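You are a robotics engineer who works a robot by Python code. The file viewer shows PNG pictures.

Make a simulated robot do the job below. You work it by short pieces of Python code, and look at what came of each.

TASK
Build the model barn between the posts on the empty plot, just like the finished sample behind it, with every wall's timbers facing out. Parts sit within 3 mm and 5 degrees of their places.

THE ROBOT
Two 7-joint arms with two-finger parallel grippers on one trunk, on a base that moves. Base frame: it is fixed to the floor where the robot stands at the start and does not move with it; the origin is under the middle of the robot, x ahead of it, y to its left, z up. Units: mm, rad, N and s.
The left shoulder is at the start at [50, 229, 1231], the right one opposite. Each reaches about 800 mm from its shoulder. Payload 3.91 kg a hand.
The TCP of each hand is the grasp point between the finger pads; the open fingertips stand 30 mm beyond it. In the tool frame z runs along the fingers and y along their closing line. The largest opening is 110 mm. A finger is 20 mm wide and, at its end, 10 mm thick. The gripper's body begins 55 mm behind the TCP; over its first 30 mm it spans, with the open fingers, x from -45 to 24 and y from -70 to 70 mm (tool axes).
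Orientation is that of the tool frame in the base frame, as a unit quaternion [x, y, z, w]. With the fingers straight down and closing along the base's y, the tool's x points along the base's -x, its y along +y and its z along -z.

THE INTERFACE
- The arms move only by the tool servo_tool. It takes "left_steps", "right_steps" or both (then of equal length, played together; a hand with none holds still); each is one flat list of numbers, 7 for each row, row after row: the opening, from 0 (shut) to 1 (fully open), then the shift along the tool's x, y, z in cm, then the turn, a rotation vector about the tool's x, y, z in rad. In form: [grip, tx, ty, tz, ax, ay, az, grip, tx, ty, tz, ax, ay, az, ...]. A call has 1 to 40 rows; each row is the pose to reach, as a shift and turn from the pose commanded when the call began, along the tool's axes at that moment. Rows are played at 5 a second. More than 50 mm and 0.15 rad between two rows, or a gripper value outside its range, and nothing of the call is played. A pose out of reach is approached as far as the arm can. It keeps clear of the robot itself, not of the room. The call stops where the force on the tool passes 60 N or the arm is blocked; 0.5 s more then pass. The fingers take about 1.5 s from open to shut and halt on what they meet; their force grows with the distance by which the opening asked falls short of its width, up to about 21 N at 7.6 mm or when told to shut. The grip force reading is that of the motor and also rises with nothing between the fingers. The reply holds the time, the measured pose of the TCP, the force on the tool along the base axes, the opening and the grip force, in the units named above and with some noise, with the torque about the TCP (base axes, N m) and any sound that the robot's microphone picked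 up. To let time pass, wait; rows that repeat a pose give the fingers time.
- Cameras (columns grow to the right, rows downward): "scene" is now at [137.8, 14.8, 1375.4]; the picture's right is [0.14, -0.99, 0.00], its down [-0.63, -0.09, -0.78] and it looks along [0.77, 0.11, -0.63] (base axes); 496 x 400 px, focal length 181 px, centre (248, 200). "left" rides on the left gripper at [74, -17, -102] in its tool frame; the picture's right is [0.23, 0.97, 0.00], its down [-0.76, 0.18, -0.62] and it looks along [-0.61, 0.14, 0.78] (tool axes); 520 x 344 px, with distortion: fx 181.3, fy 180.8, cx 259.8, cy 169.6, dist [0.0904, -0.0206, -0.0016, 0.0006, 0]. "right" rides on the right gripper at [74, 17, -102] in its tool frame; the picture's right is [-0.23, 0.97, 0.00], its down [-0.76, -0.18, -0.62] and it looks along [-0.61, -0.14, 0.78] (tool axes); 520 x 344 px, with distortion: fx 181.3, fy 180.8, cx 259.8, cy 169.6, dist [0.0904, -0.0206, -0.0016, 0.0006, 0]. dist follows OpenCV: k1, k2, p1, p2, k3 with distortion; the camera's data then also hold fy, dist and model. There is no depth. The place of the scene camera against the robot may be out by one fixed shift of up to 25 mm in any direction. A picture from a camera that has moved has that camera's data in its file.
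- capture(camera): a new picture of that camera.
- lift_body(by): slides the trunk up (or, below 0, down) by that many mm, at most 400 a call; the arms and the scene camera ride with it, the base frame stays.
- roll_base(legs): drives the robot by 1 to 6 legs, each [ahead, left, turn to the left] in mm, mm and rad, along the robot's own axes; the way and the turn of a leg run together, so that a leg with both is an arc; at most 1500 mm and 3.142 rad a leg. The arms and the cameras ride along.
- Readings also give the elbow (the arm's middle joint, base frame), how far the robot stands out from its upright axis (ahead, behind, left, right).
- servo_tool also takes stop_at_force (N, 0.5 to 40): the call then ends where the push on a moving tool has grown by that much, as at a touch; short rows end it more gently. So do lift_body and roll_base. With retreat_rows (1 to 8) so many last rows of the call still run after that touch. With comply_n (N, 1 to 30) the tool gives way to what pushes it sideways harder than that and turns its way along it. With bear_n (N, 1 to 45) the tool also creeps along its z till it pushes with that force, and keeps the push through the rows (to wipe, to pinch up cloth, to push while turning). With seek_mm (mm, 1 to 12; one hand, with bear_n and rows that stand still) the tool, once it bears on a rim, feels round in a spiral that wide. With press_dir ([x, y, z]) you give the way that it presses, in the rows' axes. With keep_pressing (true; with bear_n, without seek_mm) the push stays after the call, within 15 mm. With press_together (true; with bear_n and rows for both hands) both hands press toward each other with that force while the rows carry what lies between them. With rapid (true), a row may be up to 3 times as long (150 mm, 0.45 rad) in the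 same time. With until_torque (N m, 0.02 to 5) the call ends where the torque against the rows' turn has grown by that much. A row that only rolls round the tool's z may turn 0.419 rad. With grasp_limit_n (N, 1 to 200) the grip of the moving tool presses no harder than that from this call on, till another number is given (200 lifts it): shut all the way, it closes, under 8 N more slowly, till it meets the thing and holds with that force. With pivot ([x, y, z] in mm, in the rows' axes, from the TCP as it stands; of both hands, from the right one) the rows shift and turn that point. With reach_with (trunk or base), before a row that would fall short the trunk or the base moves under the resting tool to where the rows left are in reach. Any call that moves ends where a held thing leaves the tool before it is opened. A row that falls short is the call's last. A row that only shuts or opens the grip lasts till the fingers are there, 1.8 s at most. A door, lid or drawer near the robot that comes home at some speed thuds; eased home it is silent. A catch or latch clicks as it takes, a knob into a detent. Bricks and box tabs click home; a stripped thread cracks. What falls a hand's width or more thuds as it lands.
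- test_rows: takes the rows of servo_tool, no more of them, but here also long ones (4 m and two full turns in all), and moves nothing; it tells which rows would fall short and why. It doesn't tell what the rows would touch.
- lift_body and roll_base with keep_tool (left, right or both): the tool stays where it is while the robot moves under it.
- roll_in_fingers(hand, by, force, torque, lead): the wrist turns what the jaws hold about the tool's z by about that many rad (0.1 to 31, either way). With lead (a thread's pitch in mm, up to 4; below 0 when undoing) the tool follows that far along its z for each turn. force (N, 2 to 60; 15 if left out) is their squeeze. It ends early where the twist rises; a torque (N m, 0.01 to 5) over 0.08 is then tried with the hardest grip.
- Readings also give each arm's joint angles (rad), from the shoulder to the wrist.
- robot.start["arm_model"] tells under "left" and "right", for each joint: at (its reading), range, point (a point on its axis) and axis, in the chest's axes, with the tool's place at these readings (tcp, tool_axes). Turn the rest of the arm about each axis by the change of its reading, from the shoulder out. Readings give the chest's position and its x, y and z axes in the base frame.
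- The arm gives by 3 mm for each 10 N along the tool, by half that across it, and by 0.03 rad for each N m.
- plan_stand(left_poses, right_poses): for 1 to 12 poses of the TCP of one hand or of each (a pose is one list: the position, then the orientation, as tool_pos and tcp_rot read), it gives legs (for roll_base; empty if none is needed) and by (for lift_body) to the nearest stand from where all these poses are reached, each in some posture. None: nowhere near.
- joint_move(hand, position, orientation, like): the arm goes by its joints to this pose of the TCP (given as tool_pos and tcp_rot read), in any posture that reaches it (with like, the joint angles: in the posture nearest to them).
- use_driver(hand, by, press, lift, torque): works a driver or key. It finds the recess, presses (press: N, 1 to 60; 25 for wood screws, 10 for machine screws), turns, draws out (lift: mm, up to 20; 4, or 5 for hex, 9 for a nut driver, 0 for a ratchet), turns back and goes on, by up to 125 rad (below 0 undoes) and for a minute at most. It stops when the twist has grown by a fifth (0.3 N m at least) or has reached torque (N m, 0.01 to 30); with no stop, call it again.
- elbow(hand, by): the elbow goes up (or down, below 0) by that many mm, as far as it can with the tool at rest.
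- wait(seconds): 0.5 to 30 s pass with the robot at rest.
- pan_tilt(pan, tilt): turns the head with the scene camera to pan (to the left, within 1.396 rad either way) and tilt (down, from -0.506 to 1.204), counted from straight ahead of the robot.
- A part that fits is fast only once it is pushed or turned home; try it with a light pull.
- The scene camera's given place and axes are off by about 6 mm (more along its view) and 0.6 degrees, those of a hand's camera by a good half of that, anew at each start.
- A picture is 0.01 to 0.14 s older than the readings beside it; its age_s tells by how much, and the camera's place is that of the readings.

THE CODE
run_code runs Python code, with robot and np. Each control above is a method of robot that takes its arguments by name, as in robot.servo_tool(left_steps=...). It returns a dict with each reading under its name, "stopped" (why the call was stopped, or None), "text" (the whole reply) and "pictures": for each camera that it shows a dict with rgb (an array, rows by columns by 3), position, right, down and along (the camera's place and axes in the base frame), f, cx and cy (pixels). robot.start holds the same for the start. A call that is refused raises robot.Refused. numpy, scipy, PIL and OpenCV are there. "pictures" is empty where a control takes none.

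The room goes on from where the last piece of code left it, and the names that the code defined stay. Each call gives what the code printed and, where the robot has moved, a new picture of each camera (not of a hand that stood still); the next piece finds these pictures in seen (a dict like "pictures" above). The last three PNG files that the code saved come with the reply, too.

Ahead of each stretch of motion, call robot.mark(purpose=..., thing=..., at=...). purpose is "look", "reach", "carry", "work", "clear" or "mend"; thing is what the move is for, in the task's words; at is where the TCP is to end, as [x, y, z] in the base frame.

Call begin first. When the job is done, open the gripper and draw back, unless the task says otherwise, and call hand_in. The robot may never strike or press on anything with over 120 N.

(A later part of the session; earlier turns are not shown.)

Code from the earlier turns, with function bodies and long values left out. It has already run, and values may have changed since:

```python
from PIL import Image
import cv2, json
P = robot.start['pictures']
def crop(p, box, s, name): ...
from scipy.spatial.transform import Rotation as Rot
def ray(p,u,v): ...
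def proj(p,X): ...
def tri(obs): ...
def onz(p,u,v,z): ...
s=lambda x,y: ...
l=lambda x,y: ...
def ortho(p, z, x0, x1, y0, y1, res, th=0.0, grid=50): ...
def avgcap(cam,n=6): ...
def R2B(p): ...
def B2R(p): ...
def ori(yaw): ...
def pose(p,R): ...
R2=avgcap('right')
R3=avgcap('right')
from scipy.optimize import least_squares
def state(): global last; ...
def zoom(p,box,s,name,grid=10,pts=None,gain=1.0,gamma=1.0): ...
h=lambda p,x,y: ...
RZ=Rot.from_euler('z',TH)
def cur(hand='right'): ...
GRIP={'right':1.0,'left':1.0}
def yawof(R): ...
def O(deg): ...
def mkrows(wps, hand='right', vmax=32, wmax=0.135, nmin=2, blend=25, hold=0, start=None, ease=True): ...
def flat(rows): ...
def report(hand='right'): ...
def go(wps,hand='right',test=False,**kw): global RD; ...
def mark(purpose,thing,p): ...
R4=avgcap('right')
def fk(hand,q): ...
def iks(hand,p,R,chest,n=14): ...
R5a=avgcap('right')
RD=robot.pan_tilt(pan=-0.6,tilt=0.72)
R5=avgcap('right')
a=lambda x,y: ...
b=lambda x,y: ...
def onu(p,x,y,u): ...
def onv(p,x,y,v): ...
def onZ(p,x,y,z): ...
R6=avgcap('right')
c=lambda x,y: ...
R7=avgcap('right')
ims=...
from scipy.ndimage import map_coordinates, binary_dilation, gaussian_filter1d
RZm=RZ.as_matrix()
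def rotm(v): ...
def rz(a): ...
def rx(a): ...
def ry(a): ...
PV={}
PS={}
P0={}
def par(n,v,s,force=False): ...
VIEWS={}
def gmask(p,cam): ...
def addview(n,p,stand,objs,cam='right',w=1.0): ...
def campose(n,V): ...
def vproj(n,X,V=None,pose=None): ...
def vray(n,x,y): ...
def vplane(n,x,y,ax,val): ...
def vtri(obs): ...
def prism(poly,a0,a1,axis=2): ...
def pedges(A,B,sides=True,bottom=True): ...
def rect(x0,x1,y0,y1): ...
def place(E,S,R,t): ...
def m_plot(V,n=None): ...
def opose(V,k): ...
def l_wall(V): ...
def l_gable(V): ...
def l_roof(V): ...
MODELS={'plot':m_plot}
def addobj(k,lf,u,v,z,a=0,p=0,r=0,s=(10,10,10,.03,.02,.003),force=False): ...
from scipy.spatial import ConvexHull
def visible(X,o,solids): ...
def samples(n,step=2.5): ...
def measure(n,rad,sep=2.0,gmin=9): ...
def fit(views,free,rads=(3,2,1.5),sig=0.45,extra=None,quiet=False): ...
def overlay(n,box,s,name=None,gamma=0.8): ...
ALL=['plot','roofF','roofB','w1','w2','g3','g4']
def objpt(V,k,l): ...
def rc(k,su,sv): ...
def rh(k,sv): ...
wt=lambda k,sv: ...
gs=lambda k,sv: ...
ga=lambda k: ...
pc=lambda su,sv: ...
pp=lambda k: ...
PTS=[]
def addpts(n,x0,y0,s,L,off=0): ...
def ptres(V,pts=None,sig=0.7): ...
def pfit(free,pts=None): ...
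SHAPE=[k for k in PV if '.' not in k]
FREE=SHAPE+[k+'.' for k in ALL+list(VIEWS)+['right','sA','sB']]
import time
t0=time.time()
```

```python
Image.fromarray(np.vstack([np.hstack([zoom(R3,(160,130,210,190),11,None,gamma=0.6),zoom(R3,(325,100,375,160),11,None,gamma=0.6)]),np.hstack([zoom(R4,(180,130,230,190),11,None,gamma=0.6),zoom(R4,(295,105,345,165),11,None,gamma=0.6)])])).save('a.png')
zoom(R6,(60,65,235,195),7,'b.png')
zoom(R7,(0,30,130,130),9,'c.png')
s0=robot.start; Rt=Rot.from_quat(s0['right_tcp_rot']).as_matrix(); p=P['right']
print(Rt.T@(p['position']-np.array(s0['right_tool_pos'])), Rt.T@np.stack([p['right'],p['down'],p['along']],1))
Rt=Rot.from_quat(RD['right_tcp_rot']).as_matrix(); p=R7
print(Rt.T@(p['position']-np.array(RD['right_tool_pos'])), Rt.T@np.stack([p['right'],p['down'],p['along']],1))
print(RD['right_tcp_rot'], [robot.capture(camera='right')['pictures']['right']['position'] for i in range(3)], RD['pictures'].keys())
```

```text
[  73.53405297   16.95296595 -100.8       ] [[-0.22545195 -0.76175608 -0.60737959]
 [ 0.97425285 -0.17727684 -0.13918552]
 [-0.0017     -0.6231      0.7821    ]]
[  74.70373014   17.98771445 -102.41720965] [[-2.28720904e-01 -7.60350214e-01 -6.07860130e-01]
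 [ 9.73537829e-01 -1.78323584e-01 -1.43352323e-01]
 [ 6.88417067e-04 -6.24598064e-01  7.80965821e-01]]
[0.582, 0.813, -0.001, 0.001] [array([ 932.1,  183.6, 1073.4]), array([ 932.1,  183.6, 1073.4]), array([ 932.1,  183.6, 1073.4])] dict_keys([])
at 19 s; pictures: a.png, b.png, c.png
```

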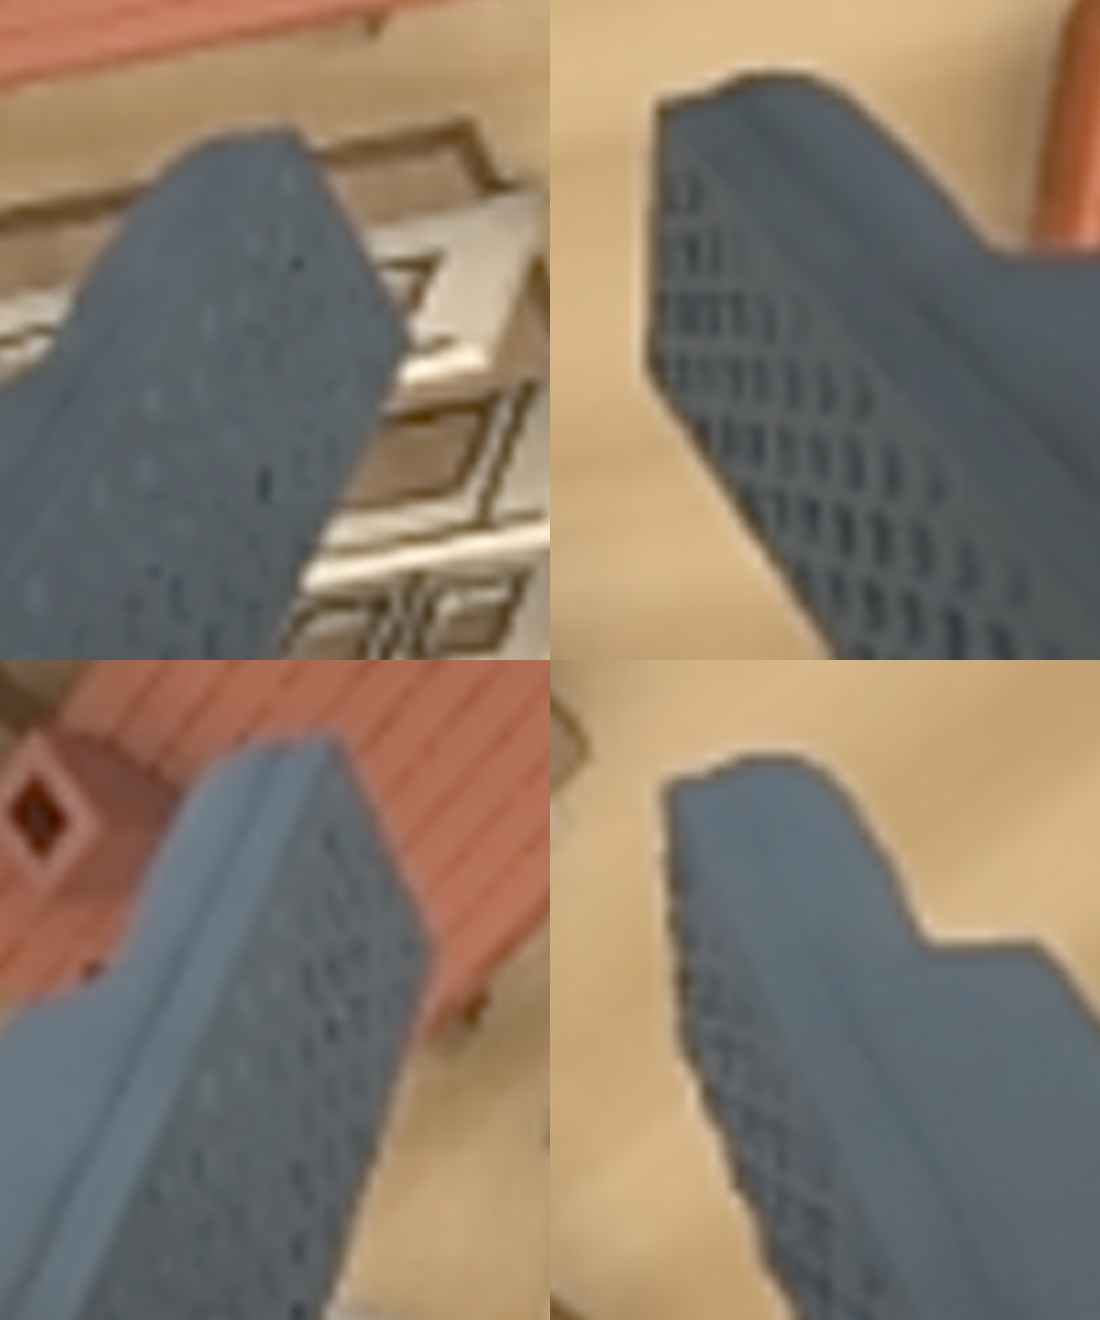

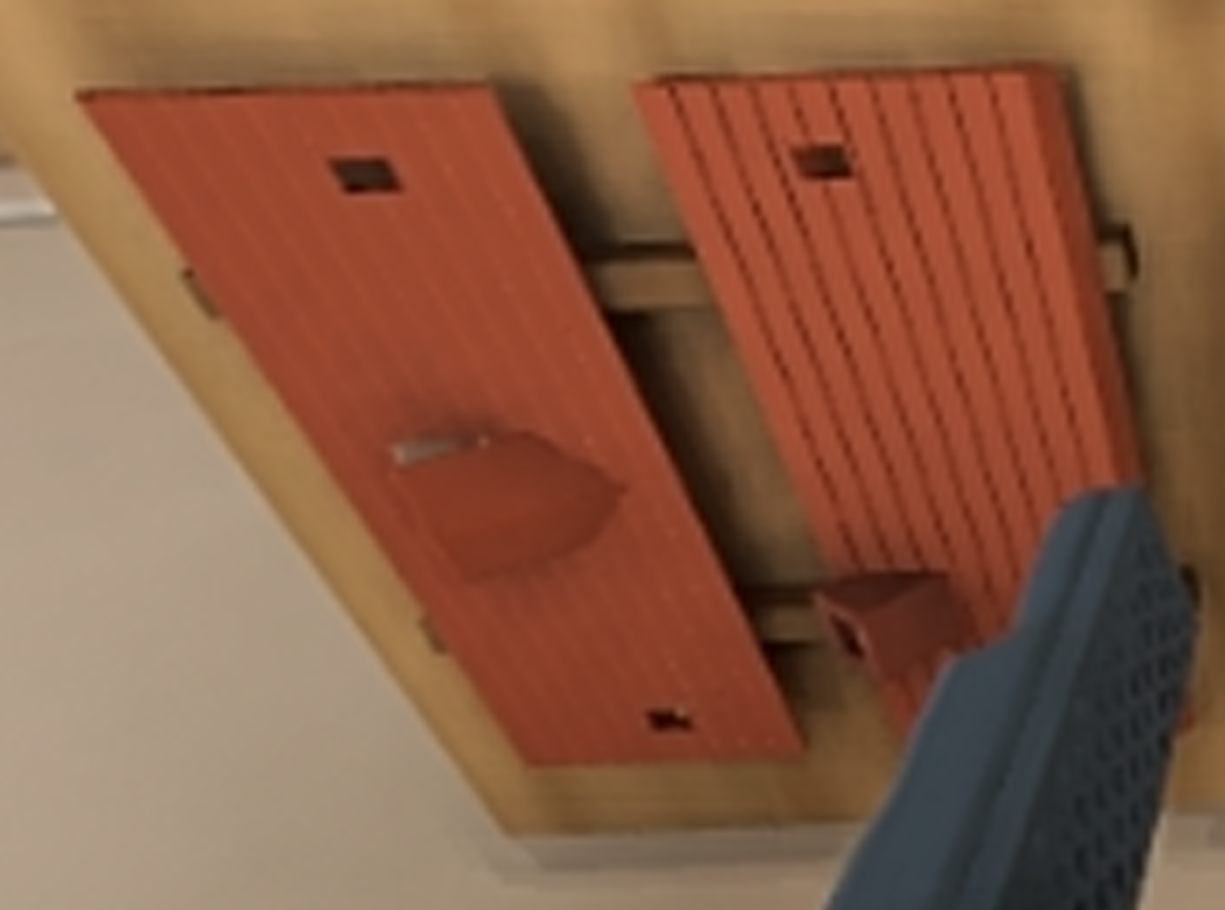

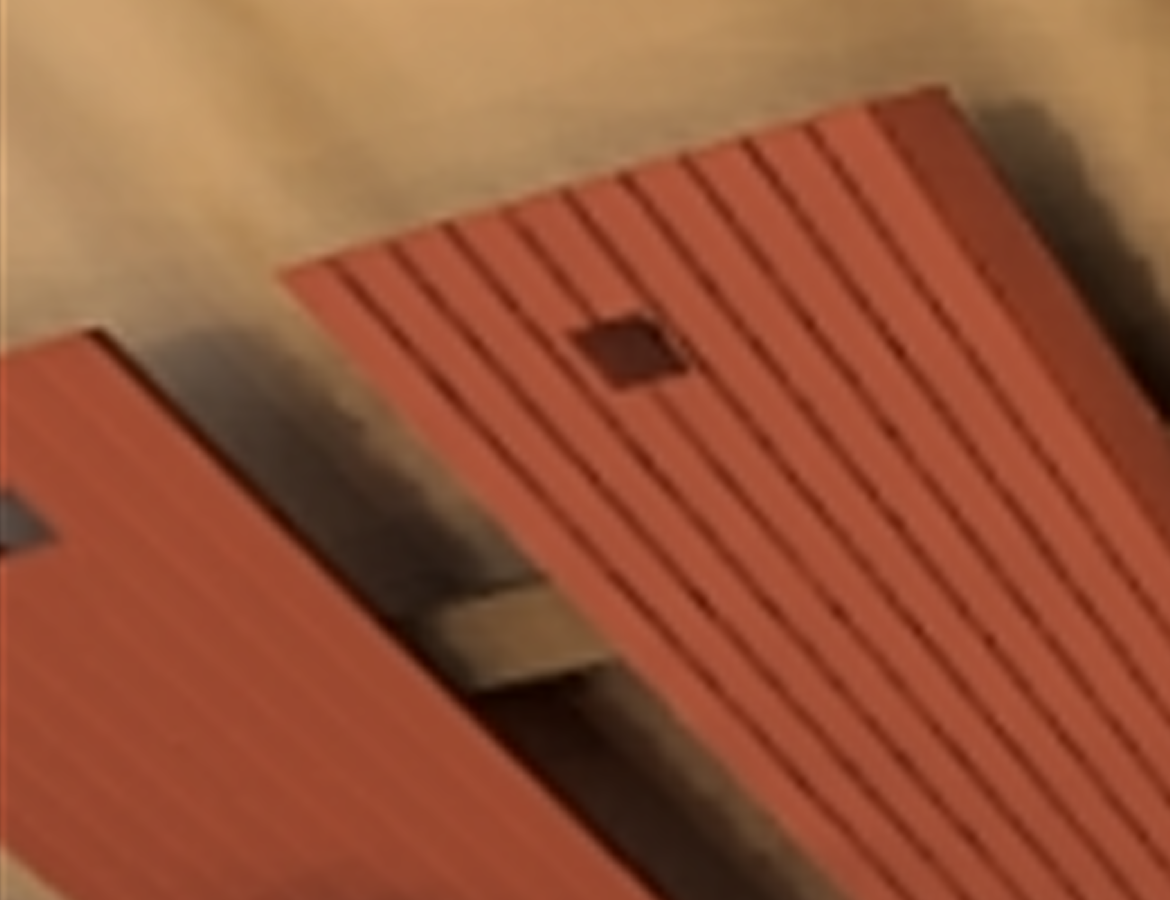

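```python
Tl={'R2':[501.1,180.6,1095.8],'R3':[662.7,237.5,1095.7],'R4':R2B([740.2,-78.8,1035.]),'R5a':R2B([733.3,125.4,1035.4]),'R5':R2B([733.2,125.3,1076]),'R6':R2B([849.3,-135.9,1024.1]),'R7':R2B([923.1,-203.3,971.2])}
Mn=np.array([[-0.2271,-0.7610,-0.6076],[0.9739,-0.1778,-0.1413],[0,-0.6239,0.7815]]); U,_,Vt=np.linalg.svd(Mn); Mn=U@Vt
for n,t in Tl.items():
    v=VIEWS[n]; Rt=v['R']@Mn.T; print(n,(Rt.T@(v['o']-B2R(t))).round(2))
```

```text
R2 [  72.85   18.19 -101.13]
R3 [  73.87   18.35 -102.18]
R4 [  73.03   17.76 -101.87]
R5a [  73.62   18.42 -101.19]
R5 [  74.21   18.12 -101.8 ]
R6 [  75.69   18.11 -102.54]
R7 [  74.66   17.78 -102.49]
at 19 s; pictures: none, as the robot has not moved
```

```python
MOUNT=np.array([74,18,-101.8])
def toolpose(n,V=None):
    V=V or PV; V2=dict(V)
    for k in 'xyz': V2[VIEWS[n]['cam']+'.t'+k]=0; V2[VIEWS[n]['cam']+'.r'+k]=0
    o,R=campose(n,V2); Rt=R@Mn.T; return Rt,o-Rt@MOUNT
def l_roof(V):
    U_,T_,sh=V['rfU'],V['rfT'],V['rfS']
    A,B=prism([(-U_,0),(U_,0),(U_-sh,-T_),(-U_-sh,-T_)],-V['rfV'],V['rfV'],1); E=[pedges(A,B)]
    for sg in (-1,1):
        a_,b_=prism(rect(V['hoX']-V['hoL']/2,V['hoX']+V['hoL']/2,sg*V['hoY']-V['hoW']/2,sg*V['hoY']+V['hoW']/2),0,0); E.append(pedges(a_,b_,False,False))
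    return E,[(A,B)]
par('rfT',4.5,0.5,True); par('rfS',3.7,0.5,True); par('rfU',40,2,True)
addobj('roofF',l_roof,636,-205,840,s=(10,10,10,.03,.002,.002),force=True); addobj('roofB',l_roof,741,-204,840,a=np.pi,s=(10,10,10,.03,.002,.002),force=True)
par('fin.z',30,0.7); par('fin.x',9.7,0.5); par('fin.g',0,0.8); par('fin.x0',0,0.4)
FP=[]
def addfin(n,gap,sy,sx,x,y): FP.append((n,gap,sy,sx,x,y))
addfin('R3',110.2,-1,1,160+295/11,130+130/11); addfin('R3',110.2,-1,-1,160+408/11,130+337/11); addfin('R3',110.2,1,1,325+107/11,100+103/11); addfin('R3',110.2,1,-1,325+97/11,100+375/11)
addfin('R4',70.8,-1,1,180+333/11,130+75/11); addfin('R4',70.8,-1,-1,180+433/11,130+295/11); addfin('R4',70.8,1,1,295+115/11,105+125/11); addfin('R4',70.8,1,-1,295+132/11,105+390/11)
addfin('R7',30.2,-1,1,205+30.3,110+21.3); addfin('R7',30.2,-1,-1,205+38,110+41.8); addfin('R7',30.2,1,1,205+71.8,110+12.5)
def finres(V):
    o=[]; tp={n:toolpose(n,V) for n in ('R3','R4','R7')}
    for n,gap,sy,sx,x,y in FP:
        R,t=tp[n]; o+=list((vproj(n,R@[V['fin.x0']+sx*V['fin.x'],sy*(gap/2+V['fin.g']),V['fin.z']]+t,V)[0]-(x,y))/0.3)
    return np.array(o)
def ties(V): return np.r_[finres(V),(V['roofF.z']-V['roofB.z'])/0.2,[(V['w1.z']-V[k+'.z'])/0.2 for k in ('w2','g3','g4')]]
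SHAPE=[k for k in PV if '.' not in k]
FREE=SHAPE+[k+'.' for k in ALL+list(VIEWS)+['right','sA','sB','fin']]
for n in VIEWS: VIEWS[n]['w']=0.5
pfit(FREE); PV['postH']=63
fit(list(VIEWS),FREE,rads=(2.5,1.8,1.3,1.3),extra=ties)
print((finres(PV)*0.3).round(2))
for n in VIEWS: print(n,[round(PV[n+'.t'+k],2) for k in 'xyz'],[round(PV[n+'.r'+k]*1000,1) for k in 'xyz'])
overlay('R6',(60,65,380,195),4,'a.png'); overlay('R4',(80,0,360,210),4.5,'b.png'); overlay('R7',(10,10,330,200),4,'c.png')
```

```text
pt rms px 0.5124632363041284
plot.u 683.523, plot.v 57.339, plot.z 829.788, plot.a 0.007, hu 45.500, hv 71.000, postH 55.000, postA 8.000, grooveW 6.000, grooveB 3.000, plU 69.198, plV 94.180, flU 43.550, flV 71.000, pa 1.610, pb 38.162, wallL 66.062, wallH 57.043, T 4.500, gabL 42.000, gabH 55.000, gabW 51.423, gabHs 56.648, gabHa 97.737, pegY 26.000, pegW 5.000, pegZ 88.000, pegT 4.500, rfU 40.468, rfV 85.035, rfT 4.500, hoX 8.518, hoL 11.000, hoY 70.783, hoW 7.000, roofF.u 632.457, roofF.v -204.414, roofF.z 839.000, roofF.a -0.003, roofF.p -0.000, roofF.r -0.000, roofB.u 741.536, roofB.v -203.555, roofB.z 839.925, roofB.a 3.140, roofB.p -0.001, roofB.r 0.000, w1.u 832.427, w1.v -202.231, w1.z 831.745, w1.a 0.000, w1.p 0.001, w1.r 0.000, w2.u 877.427, w2.v -201.907, w2.z 832.423, w2.a 0.003, w2.p 0.000, w2.r -0.000, g3.u 922.651, g3.v -201.657, g3.z 833.627, g3.a 0.001, g3.p -0.005, g3.r -0.000, g4.u 966.874, g4.v -201.097, g4.z 834.382, g4.a -0.007, g4.p -0.004, g4.r 0.000, sA.tx -0.000, sA.ty 0.000, sA.tz 0.000, sA.rz -0.000, right.tx -1.081, right.rx -0.001, right.ty 2.546, right.ry 0.003, right.tz 4.389, right.rz 0.002, right.f 0.016, sB.tx 0.261, sB.ty 0.217, sB.tz 0.159, sB.rz -0.000, rfS 3.700, fin.z 30.000, fin.x 9.700, fin.g 0.000, fin.x0 0.000
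points 3046 rms 0.28
plot.u 685.46(0.42), plot.v 55.76(0.46), plot.z 828.74(1.07), plot.a 0.0065(0.0017), hu 44.83(0.14), hv 69.89(0.18), postH 62.93(0.53), postA 6.91(0.08), grooveW 5.61(0.28), grooveB 2.92(0.25), plU 69.05(0.19), plV 95.70(0.21), flU 45.27(0.16), flV 70.11(0.18), pa 1.74(0.34), pb 37.90(0.33), wallL 66.50(0.50), wallH 53.99(0.54), T 5.06(0.09), gabL 40.49(0.58), gabH 55.19(1.29), gabW 51.67(0.47), gabHs 54.40(1.08), gabHa 95.54(1.06), pegY 25.68(0.34), pegW 5.90(0.51), pegZ 84.95(1.09), pegT 4.63(0.52), rfU 40.82(0.13), rfV 84.74(0.24), rfT 3.99(0.31), hoX 8.60(0.30), hoL 10.81(0.54), hoY 69.83(0.25), hoW 6.26(0.38), roofF.u 633.71(0.52), roofF.v -204.60(0.52), roofF.z 839.12(1.00), roofF.a 0.0054(0.0026), roofF.p 0.0014(0.0019), roofF.r -0.0004(0.0018), roofB.u 741.96(0.42), roofB.v -203.86(0.51), roofB.z 839.02(0.99), roofB.a 3.1484(0.0027), roofB.p 0.0010(0.0019), roofB.r -0.0001(0.0018), w1.u 832.64(0.40), w1.v -203.49(0.68), w1.z 831.64(1.12), w1.a 0.0073(0.0028), w1.p -0.0053(0.0046), w1.r 0.0001(0.0026), w2.u 877.23(0.38), w2.v -203.22(0.72), w2.z 831.70(1.13), w2.a 0.0060(0.0031), w2.p -0.0003(0.0043), w2.r 0.0000(0.0028), g3.u 922.62(0.40), g3.v -202.65(0.73), g3.z 831.65(1.13), g3.a 0.0077(0.0041), g3.p -0.0058(0.0034), g3.r 0.0003(0.0029), g4.u 968.58(0.49), g4.v -202.63(0.75), g4.z 831.63(1.13), g4.a 0.0113(0.0046), g4.p -0.0187(0.0038), g4.r -0.0001(0.0029), sA.tx 0.19(0.74), sA.ty -0.52(0.71), sA.tz 0.16(0.36), sA.rz -0.0004(0.0022), right.tx -0.63(0.26), right.rx -0.0028(0.0014), right.ty 0.92(0.56), right.ry 0.0009(0.0014), right.tz 7.81(0.79), right.rz -0.0007(0.0012), right.f -0.02(0.25), sB.tx -0.19(0.46), sB.ty 0.09(0.51), sB.tz -0.02(0.30), sB.rz 0.0008(0.0012), rfS 2.41(0.21), fin.z 29.59(0.67), fin.x 9.66(0.09), fin.g 0.87(0.17),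 fin.x0 0.36(0.36)
[-0.35 -0.17  0.37  0.42 -0.14  0.1  -0.22 -0.    0.06 -0.01  0.13  0.03
 -0.12 -0.15 -0.07 -0.91  0.24  0.25 -0.24  0.53  0.31  0.05]
R2 [0.01, -0.02, 0.09] [-0.3, -0.2, -0.1]
R3 [-0.08, -0.07, 0.04] [-0.6, 0.2, 0.4]
R4 [0.06, 0.06, -0.05] [0.4, -0.4, -0.3]
R5a [-0.19, -0.27, 0.23] [-1.9, 0.2, -0.4]
R5 [0.14, 0.16, -0.1] [0.3, -0.7, 0.1]
R6 [0.06, 0.13, 0.02] [0.4, 0.2, -0.3]
R7 [0.12, 0.06, -0.22] [0.7, -1.8, -0.1]
at 19 s; pictures: a.png, b.png, c.png
```

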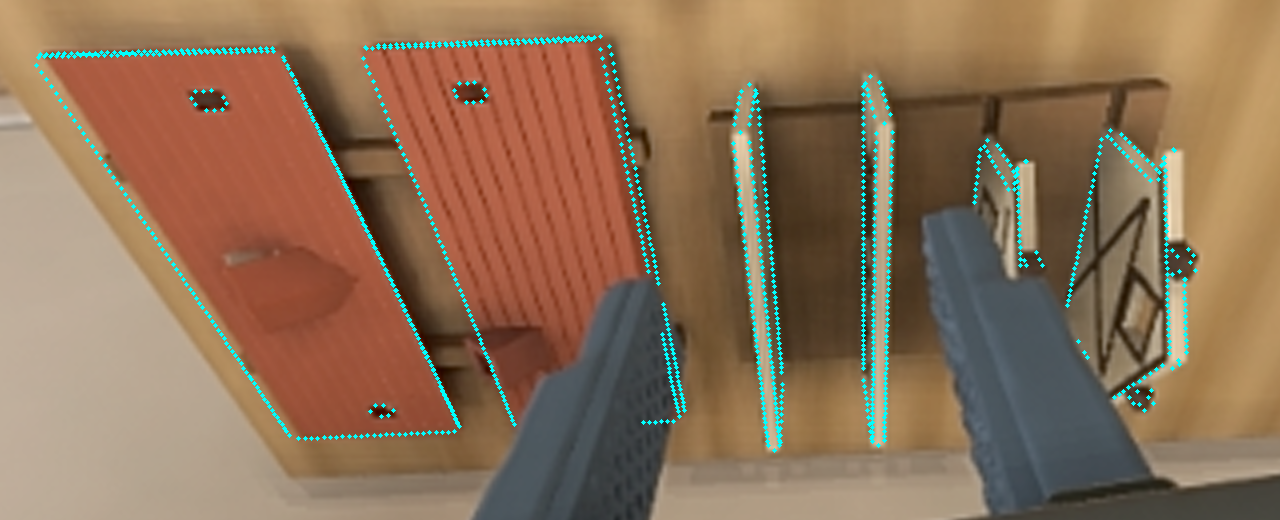

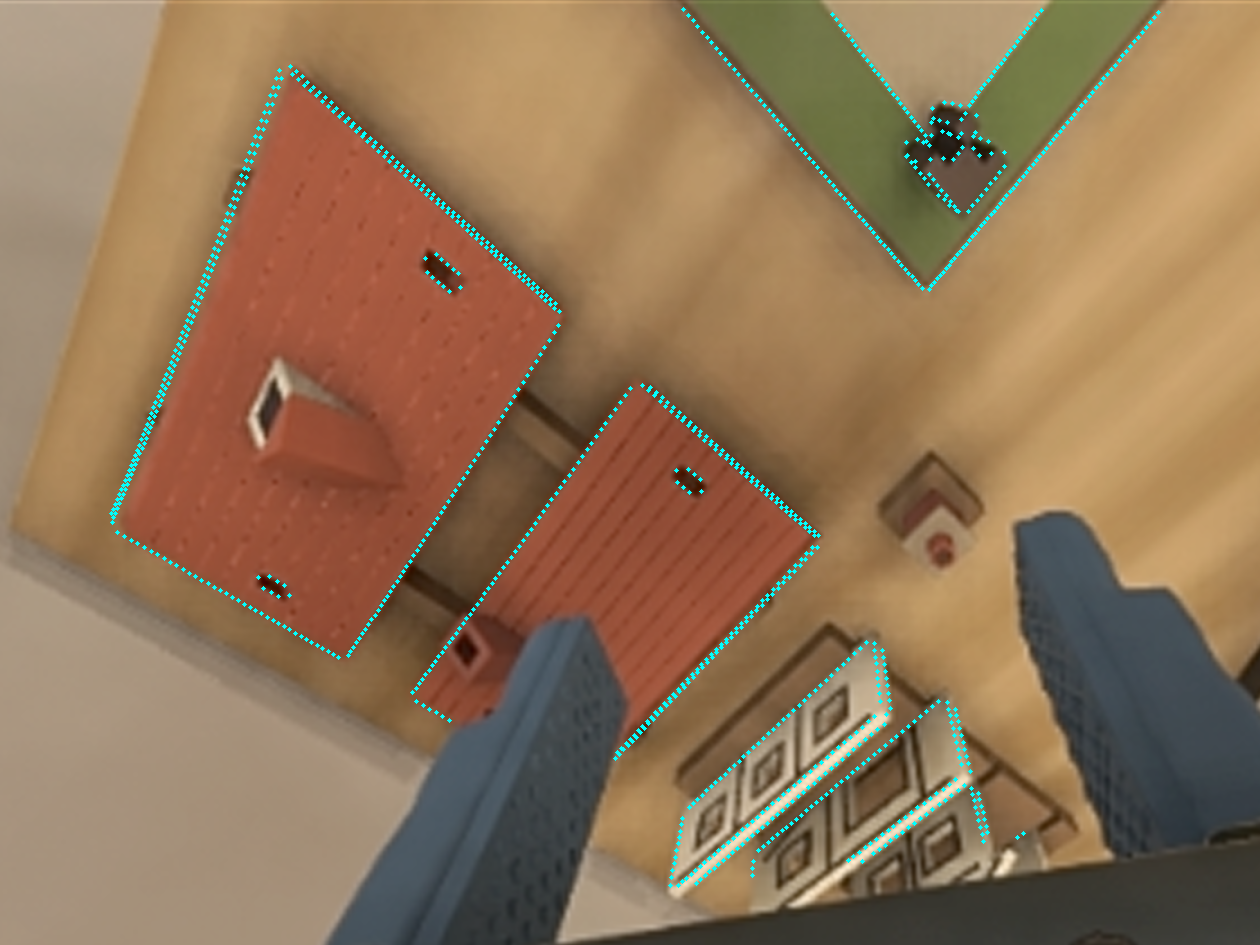

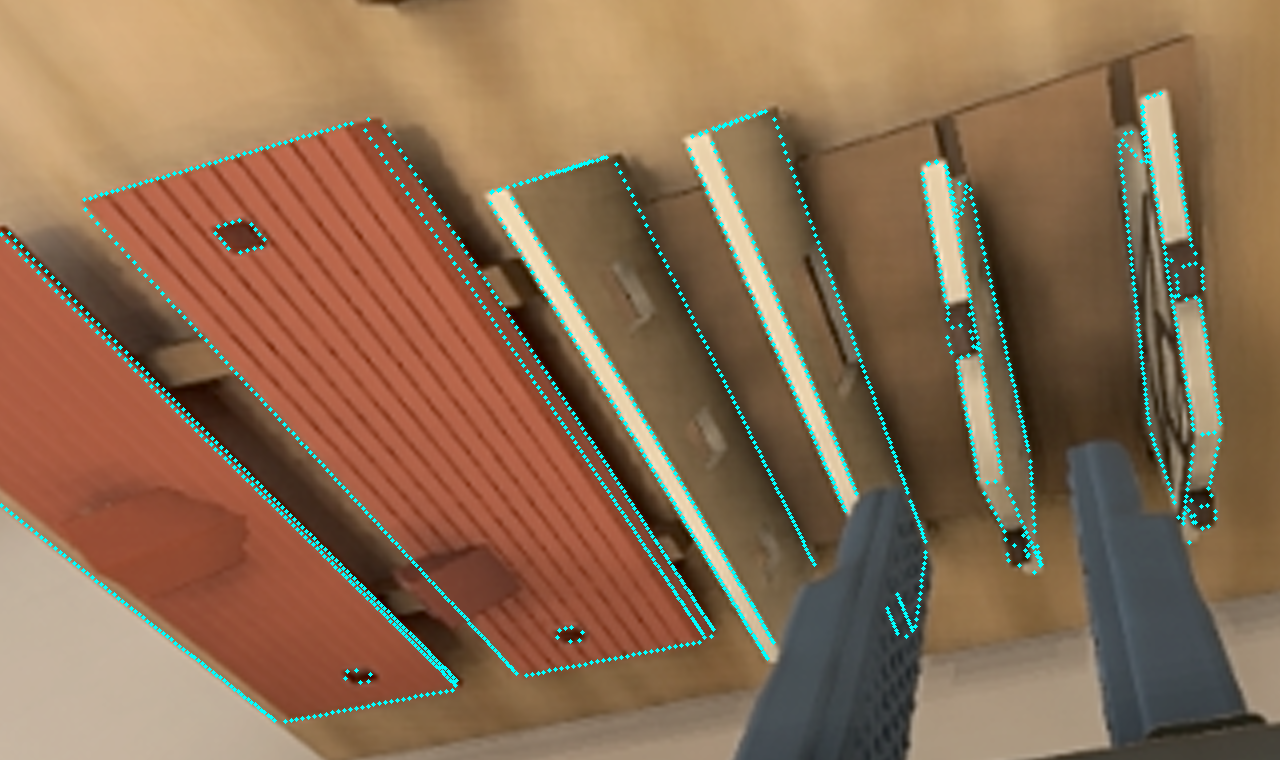

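```python
def camtool():
    p=robot.capture(camera='right')['pictures']['right']
    Rc=RZm.T@np.stack([p['right'],p['down'],p['along']],1); U,_,Vt=np.linalg.svd(Rc); Rt=U@Vt@Mn.T
    return RZm.T@np.array(p['position'])-Rt@MOUNT, Rot.from_matrix(RZm@Rt)
def g2(wps,**kw):
    r_=go(wps,start=camtool(),**kw)
    if not kw.get('test'):
        p,R=camtool(); print('   by camera',p.round(2),yawof(R))
    return r_
np.set_printoptions(suppress=True)
mark('reach','two-window gable wall',[922.3,-202.6,917])
g2([([922.3,-202.6,917],O(-89.6),0.18)],vmax=18)
R8=avgcap('right'); addview('R8',R8,None,ALL[1:])
print('tool',toolpose('R8')[1])
overlay('R8',(100,0,380,200),4.5,'a.png')
```

```text
right t 20.6 stop None pos [ 920.8 -204.   918.4] ypr [-89.53   0.12  -0.23] F [-0.4 -0.9  0.5] T [0.   0.   0.02] gap 19.4 gf 0.0
   q [1.513, 0.976, -2.098, 1.056, -1.297, 1.061, -1.553] elbow [ 656. -190. 1249.] chest [ 415.7  284.8 1271.3]
   > right joints allow a turn about the tool's z of: [4.538, -1.396]
   > stops so far: 1
   by camera [ 920.88 -202.02  917.47] [-89.44  -0.02  -0.21]
tool [ 920.87703495 -202.01774772  917.47007341]
at 21 s; pictures: scene, right, a.png
```

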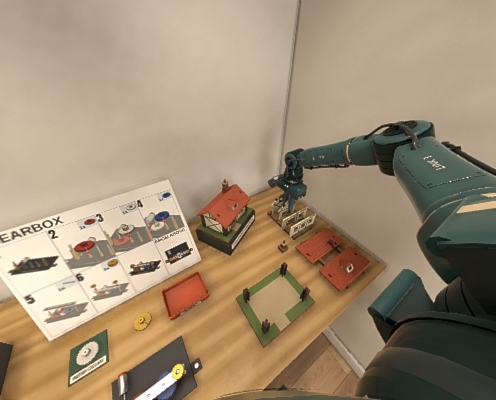

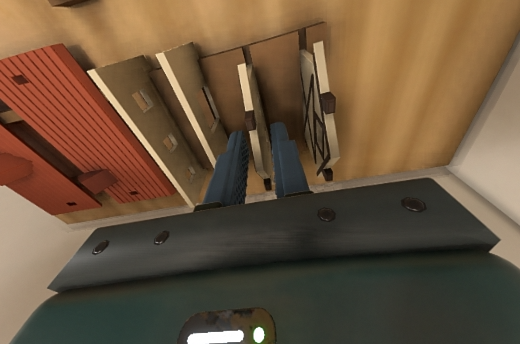

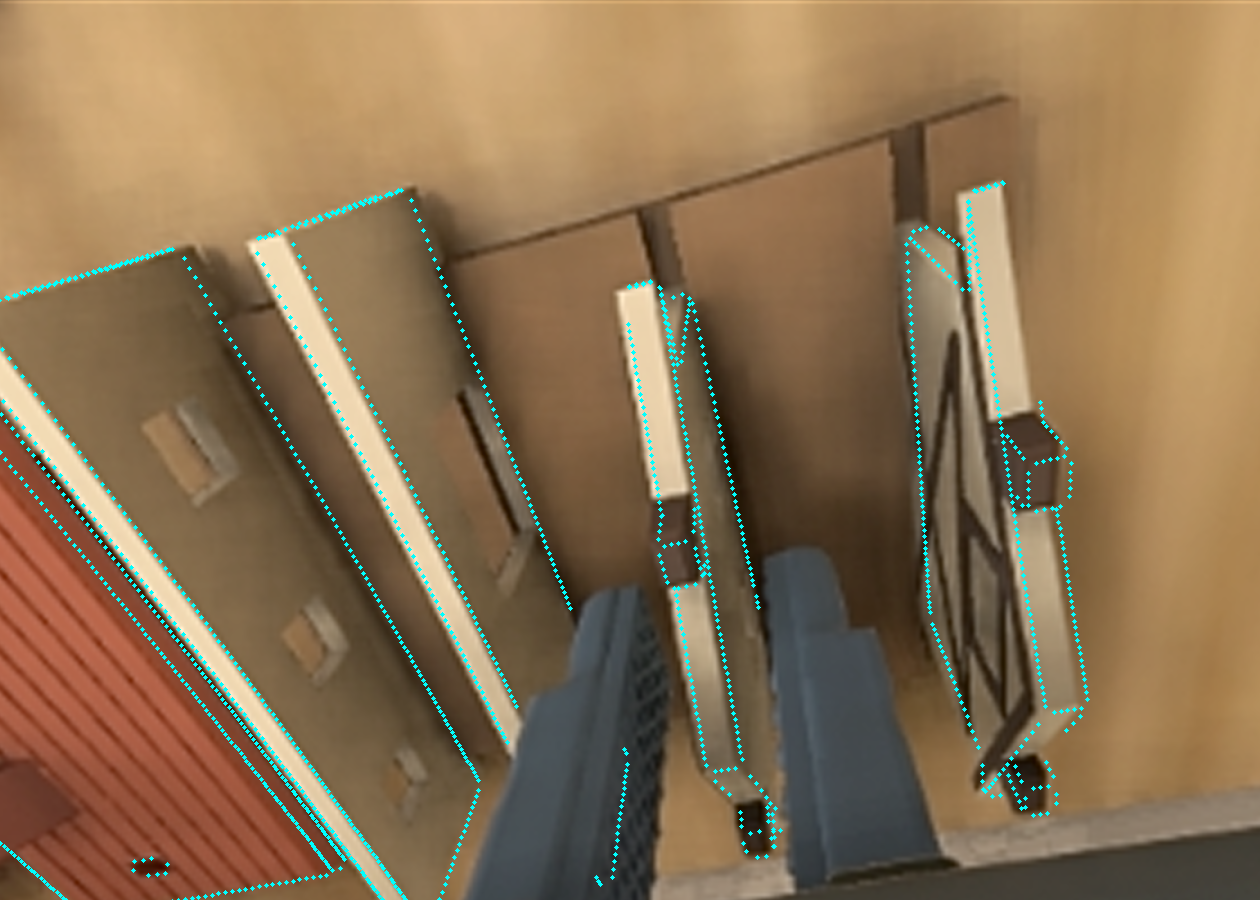

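```python
for n in VIEWS:
    VIEWS[n]['w']=0.5
    for k in 'xyz': PS[n+'.t'+k]=0.8; PS[n+'.r'+k]=0.0015
def l_roof(V):
    U_,T_,sh=V['rfU'],V['rfT'],V['rfS']
    A,B=prism([(-V['rfE'],0),(U_,0),(U_-sh,-T_),(-V['rfE']-sh,-T_)],-V['rfV'],V['rfV'],1); E=[pedges(A,B)]
    for sg in (-1,1):
        a_,b_=prism(rect(V['hoX']-V['hoL']/2,V['hoX']+V['hoL']/2,sg*V['hoY']-V['hoW']/2,sg*V['hoY']+V['hoW']/2),0,0); E.append(pedges(a_,b_,False,False))
    return E,[(A,B)]
par('rfE',38.8,2); par('rfU',40.8,0,True); par('rfS',4.2,.5,True); par('rfT',5,.5,True)
for k in ('roofF','roofB'): MODELS[k]=lambda V,n=None,k=k: place(*l_roof(V),*opose(V,k))
SHAPE=[k for k in PV if '.' not in k]
FREE=SHAPE+[k+'.' for k in ALL+list(VIEWS)+['right','sA','sB','fin']]
fit(['R8'],['R8.'],rads=(2.5,1.5),quiet=True)
fit(list(VIEWS),FREE,rads=(1.8,1.3,1.3),extra=ties)
for n in VIEWS: print(n,[round(PV[n+'.t'+k],2) for k in 'xyz'],[round(PV[n+'.r'+k]*1000,1) for k in 'xyz'],toolpose(n)[1].round(2),yawof(Rot.from_matrix(RZm@toolpose(n)[0])))
overlay('R8',(0,0,380,220),3.6,'a.png')
```

```text
points 730 rms 0.35
points 4104 rms 0.25
plot.u 685.64(0.56), plot.v 55.25(0.57), plot.z 829.06(1.17), plot.a 0.0063(0.0019), hu 44.81(0.16), hv 69.90(0.21), postH 62.60(0.54), postA 6.91(0.08), grooveW 5.60(0.28), grooveB 2.88(0.24), plU 68.95(0.22), plV 95.62(0.26), flU 45.21(0.17), flV 70.07(0.21), pa 1.76(0.34), pb 37.89(0.33), wallL 66.68(0.34), wallH 53.52(0.42), T 5.07(0.06), gabL 40.73(0.44), gabH 53.83(0.93), gabW 51.87(0.38), gabHs 53.03(0.79), gabHa 94.34(0.75), pegY 25.85(0.27), pegW 6.15(0.44), pegZ 83.68(0.79), pegT 4.54(0.31), rfV 85.07(0.24), rfT 6.25(0.15), hoX 8.55(0.26), hoL 10.79(0.46), hoY 70.08(0.24), hoW 6.24(0.30), roofF.u 633.92(0.58), roofF.v -204.99(0.67), roofF.z 839.42(1.06), roofF.a 0.0067(0.0023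), roofF.p 0.0034(0.0016), roofF.r -0.0004(0.0016), roofB.u 741.87(0.55), roofB.v -204.25(0.65), roofB.z 839.64(1.04), roofB.a 3.1481(0.0024), roofB.p 0.0028(0.0017), roofB.r -0.0004(0.0017), w1.u 832.64(0.50), w1.v -203.73(0.68), w1.z 832.40(1.12), w1.a 0.0069(0.0026), w1.p -0.0035(0.0043), w1.r -0.0005(0.0023), w2.u 877.37(0.49), w2.v -203.47(0.72), w2.z 832.41(1.13), w2.a 0.0064(0.0027), w2.p 0.0002(0.0036), w2.r -0.0004(0.0027), g3.u 922.72(0.52), g3.v -203.00(0.79), g3.z 832.43(1.13), g3.a 0.0089(0.0032), g3.p -0.0044(0.0026), g3.r 0.0002(0.0028), g4.u 968.41(0.61), g4.v -202.81(0.81), g4.z 832.37(1.13), g4.a 0.0092(0.0032), g4.p -0.0129(0.0029), g4.r -0.0003(0.0028), sA.tx -0.09(1.00), sA.ty -0.32(0.97), sA.tz 0.10(0.38), sA.rz -0.0013(0.0021), right.tx -0.25(0.27), right.rx -0.0040(0.0014), right.ty 0.94(0.55), right.ry -0.0010(0.0015), right.tz 7.94(0.80), right.rz -0.0020(0.0013), right.f -0.03(0.25), sB.tx -0.22(0.74), sB.ty 0.15(0.75), sB.tz -0.05(0.35), sB.rz 0.0005(0.0014), rfS 5.02(0.13), fin.z 29.50(0.67), fin.x 9.65(0.09), fin.g 0.84(0.17), fin.x0 0.18(0.37), rfE 36.44(0.22)
R2 [-0.03, -0.09, 0.38] [-0.1, -0.0, -0.4] [ 533.61    8.44 1095.61] [0.09 0.04 0.05]
R3 [-0.26, -0.12, 0.05] [-0.3, 0.2, 0.5] [ 703.54   10.33 1096.08] [0.42 0.06 0.14]
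R4 [0.16, 0.14, -0.22] [0.2, -0.8, -0.4] [ 740.91  -79.23 1034.83] [-34.83   0.2   -0.07]
R5a [-0.3, -0.5, 0.26] [-1.3, -0.5, -0.4] [ 733.58  124.87 1035.15] [-34.69   0.25  -0.11]
R5 [0.31, 0.25, -0.59] [0.0, -0.8, 0.1] [ 733.48  125.78 1075.45] [-34.7    0.2   -0.11]
R6 [0.2, 0.41, -0.11] [0.6, -0.6, 0.2] [ 849.39 -133.74 1024.69] [-79.89  -0.28   0.14]
R7 [0.6, 0.32, -0.12] [0.6, -0.8, -0.0] [ 923.56 -202.25  971.7 ] [-90.2    0.04  -0.16]
R8 [1.36, 0.27, 0.71] [0.4, 1.7, -0.4] [ 922.03 -201.69  918.18] [-89.47   0.07  -0.19]
at 21 s; pictures: a.png
```

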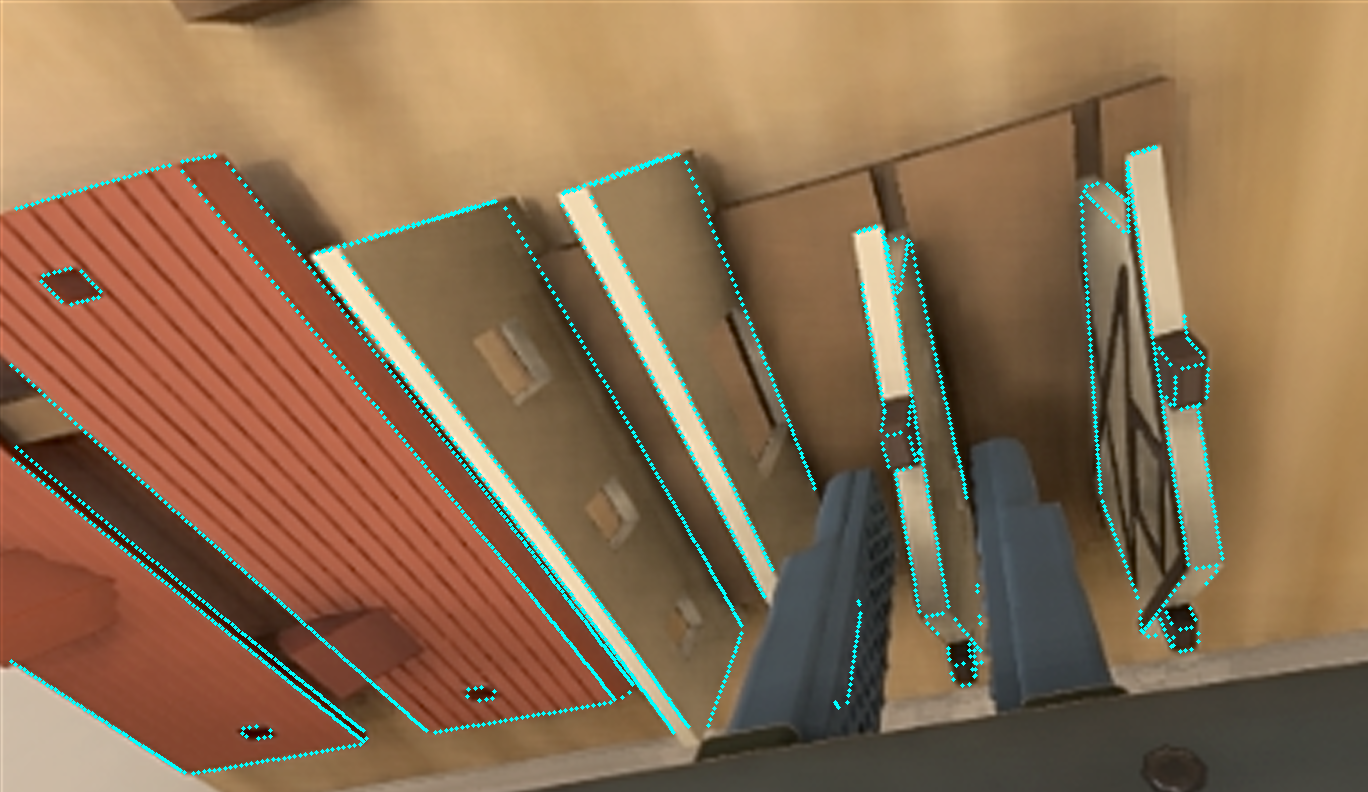

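```python
def grip(g,hand='right',n=1,**kw):
    global RD
    RD=robot.servo_tool(**{hand+'_steps':[g,0,0,0,0,0,0]*n},**kw); GRIP[hand]=g; report(hand)
mark('reach','two-window gable wall',[922,-202,918])
grip(0.0)
R9=avgcap('right'); addview('R9',R9,None,ALL[1:],w=0.5)
def loosen(n,t=0.7,r_=0.002):
    for k in 'xyz': PS[n+'.t'+k]=t; PS[n+'.r'+k]=r_
loosen('R9'); fit(['R9'],['R9.'],rads=(2.5,1.5),quiet=True); print(toolpose('R9')[1])
overlay('R9',(150,20,350,200),5,'a.png')
g2([([922,-202,965],O(-89.5),0),([840,-170,1005],O(-70),0),([700,-30,1005],O(-10),0),([685.5,-14.6,992],O(0.36),0)],test=True)
```

```text
right t 21.2 stop None pos [ 920.9 -204.   918.4] ypr [-89.53   0.12  -0.23] F [ 0.3 -0.2 -0.2] T [-0.05 -0.02 -0.03] gap 4.4 gf 20.9
   q [1.513, 0.976, -2.098, 1.058, -1.299, 1.061, -1.553] elbow [ 658. -189. 1249.] chest [ 415.7  284.8 1271.3]
   > right joints allow a turn about the tool's z of: [4.538, -1.396]
   > stops so far: 1
points 835 rms 0.26
[ 922.22151311 -201.77618671  918.21091148]
17 rows: every row is in reach
at 21 s; pictures: scene, right, a.png
```

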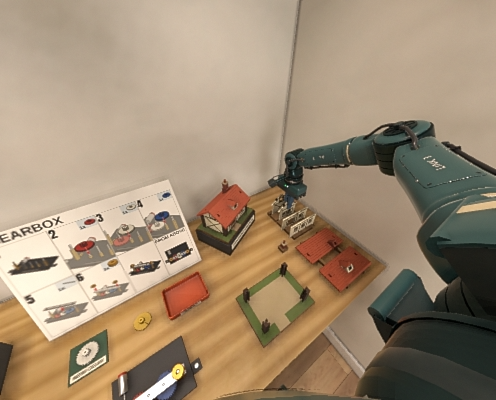

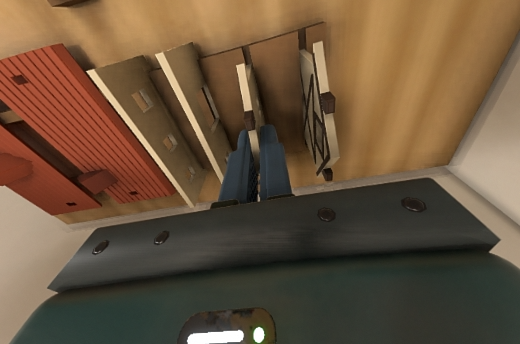

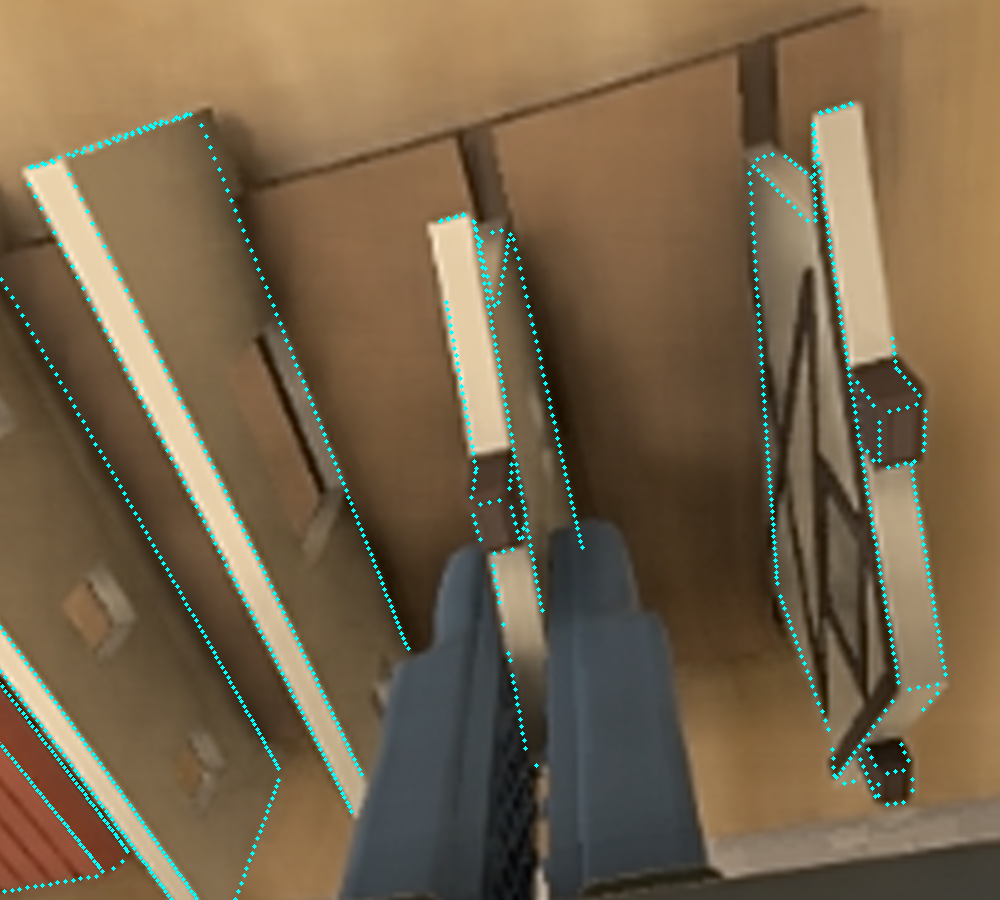

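```python
mark('carry','two-window gable wall',[685.7,-14.6,996])
g2([([922.2,-201.8,1005],O(-89.5),0),([800,-110,1012],O(-45),0),([685.7,-14.6,1005],O(0.36),0),([685.7,-14.6,996],O(0.36),0)],vmax=26,blend=20)
R10=avgcap('right'); addview('R10',R10,None,['plot'],w=0.5); loosen('R10')
zoom(R10,(170,0,400,200),5,'a.png',gamma=0.8)
```

```text
right t 25.5 stop None pos [687.  -16.8 996.9] ypr [0.32 0.17 0.38] F [-0.   0.9  0. ] T [-0.01  0.01  0.  ] gap 4.4 gf 20.8
   q [1.817, 1.48, -2.189, 2.45, -1.845, 1.316, -2.14] elbow [ 517. -252. 1270.] chest [ 416.2  285.1 1268.8]
   > right joints allow a turn about the tool's z of: [5.061, -0.873]
   > stops so far: 1
   by camera [686.58 -15.5  998.43] [0.26 0.31 0.24]
at 25 s; pictures: scene, right, a.png
```

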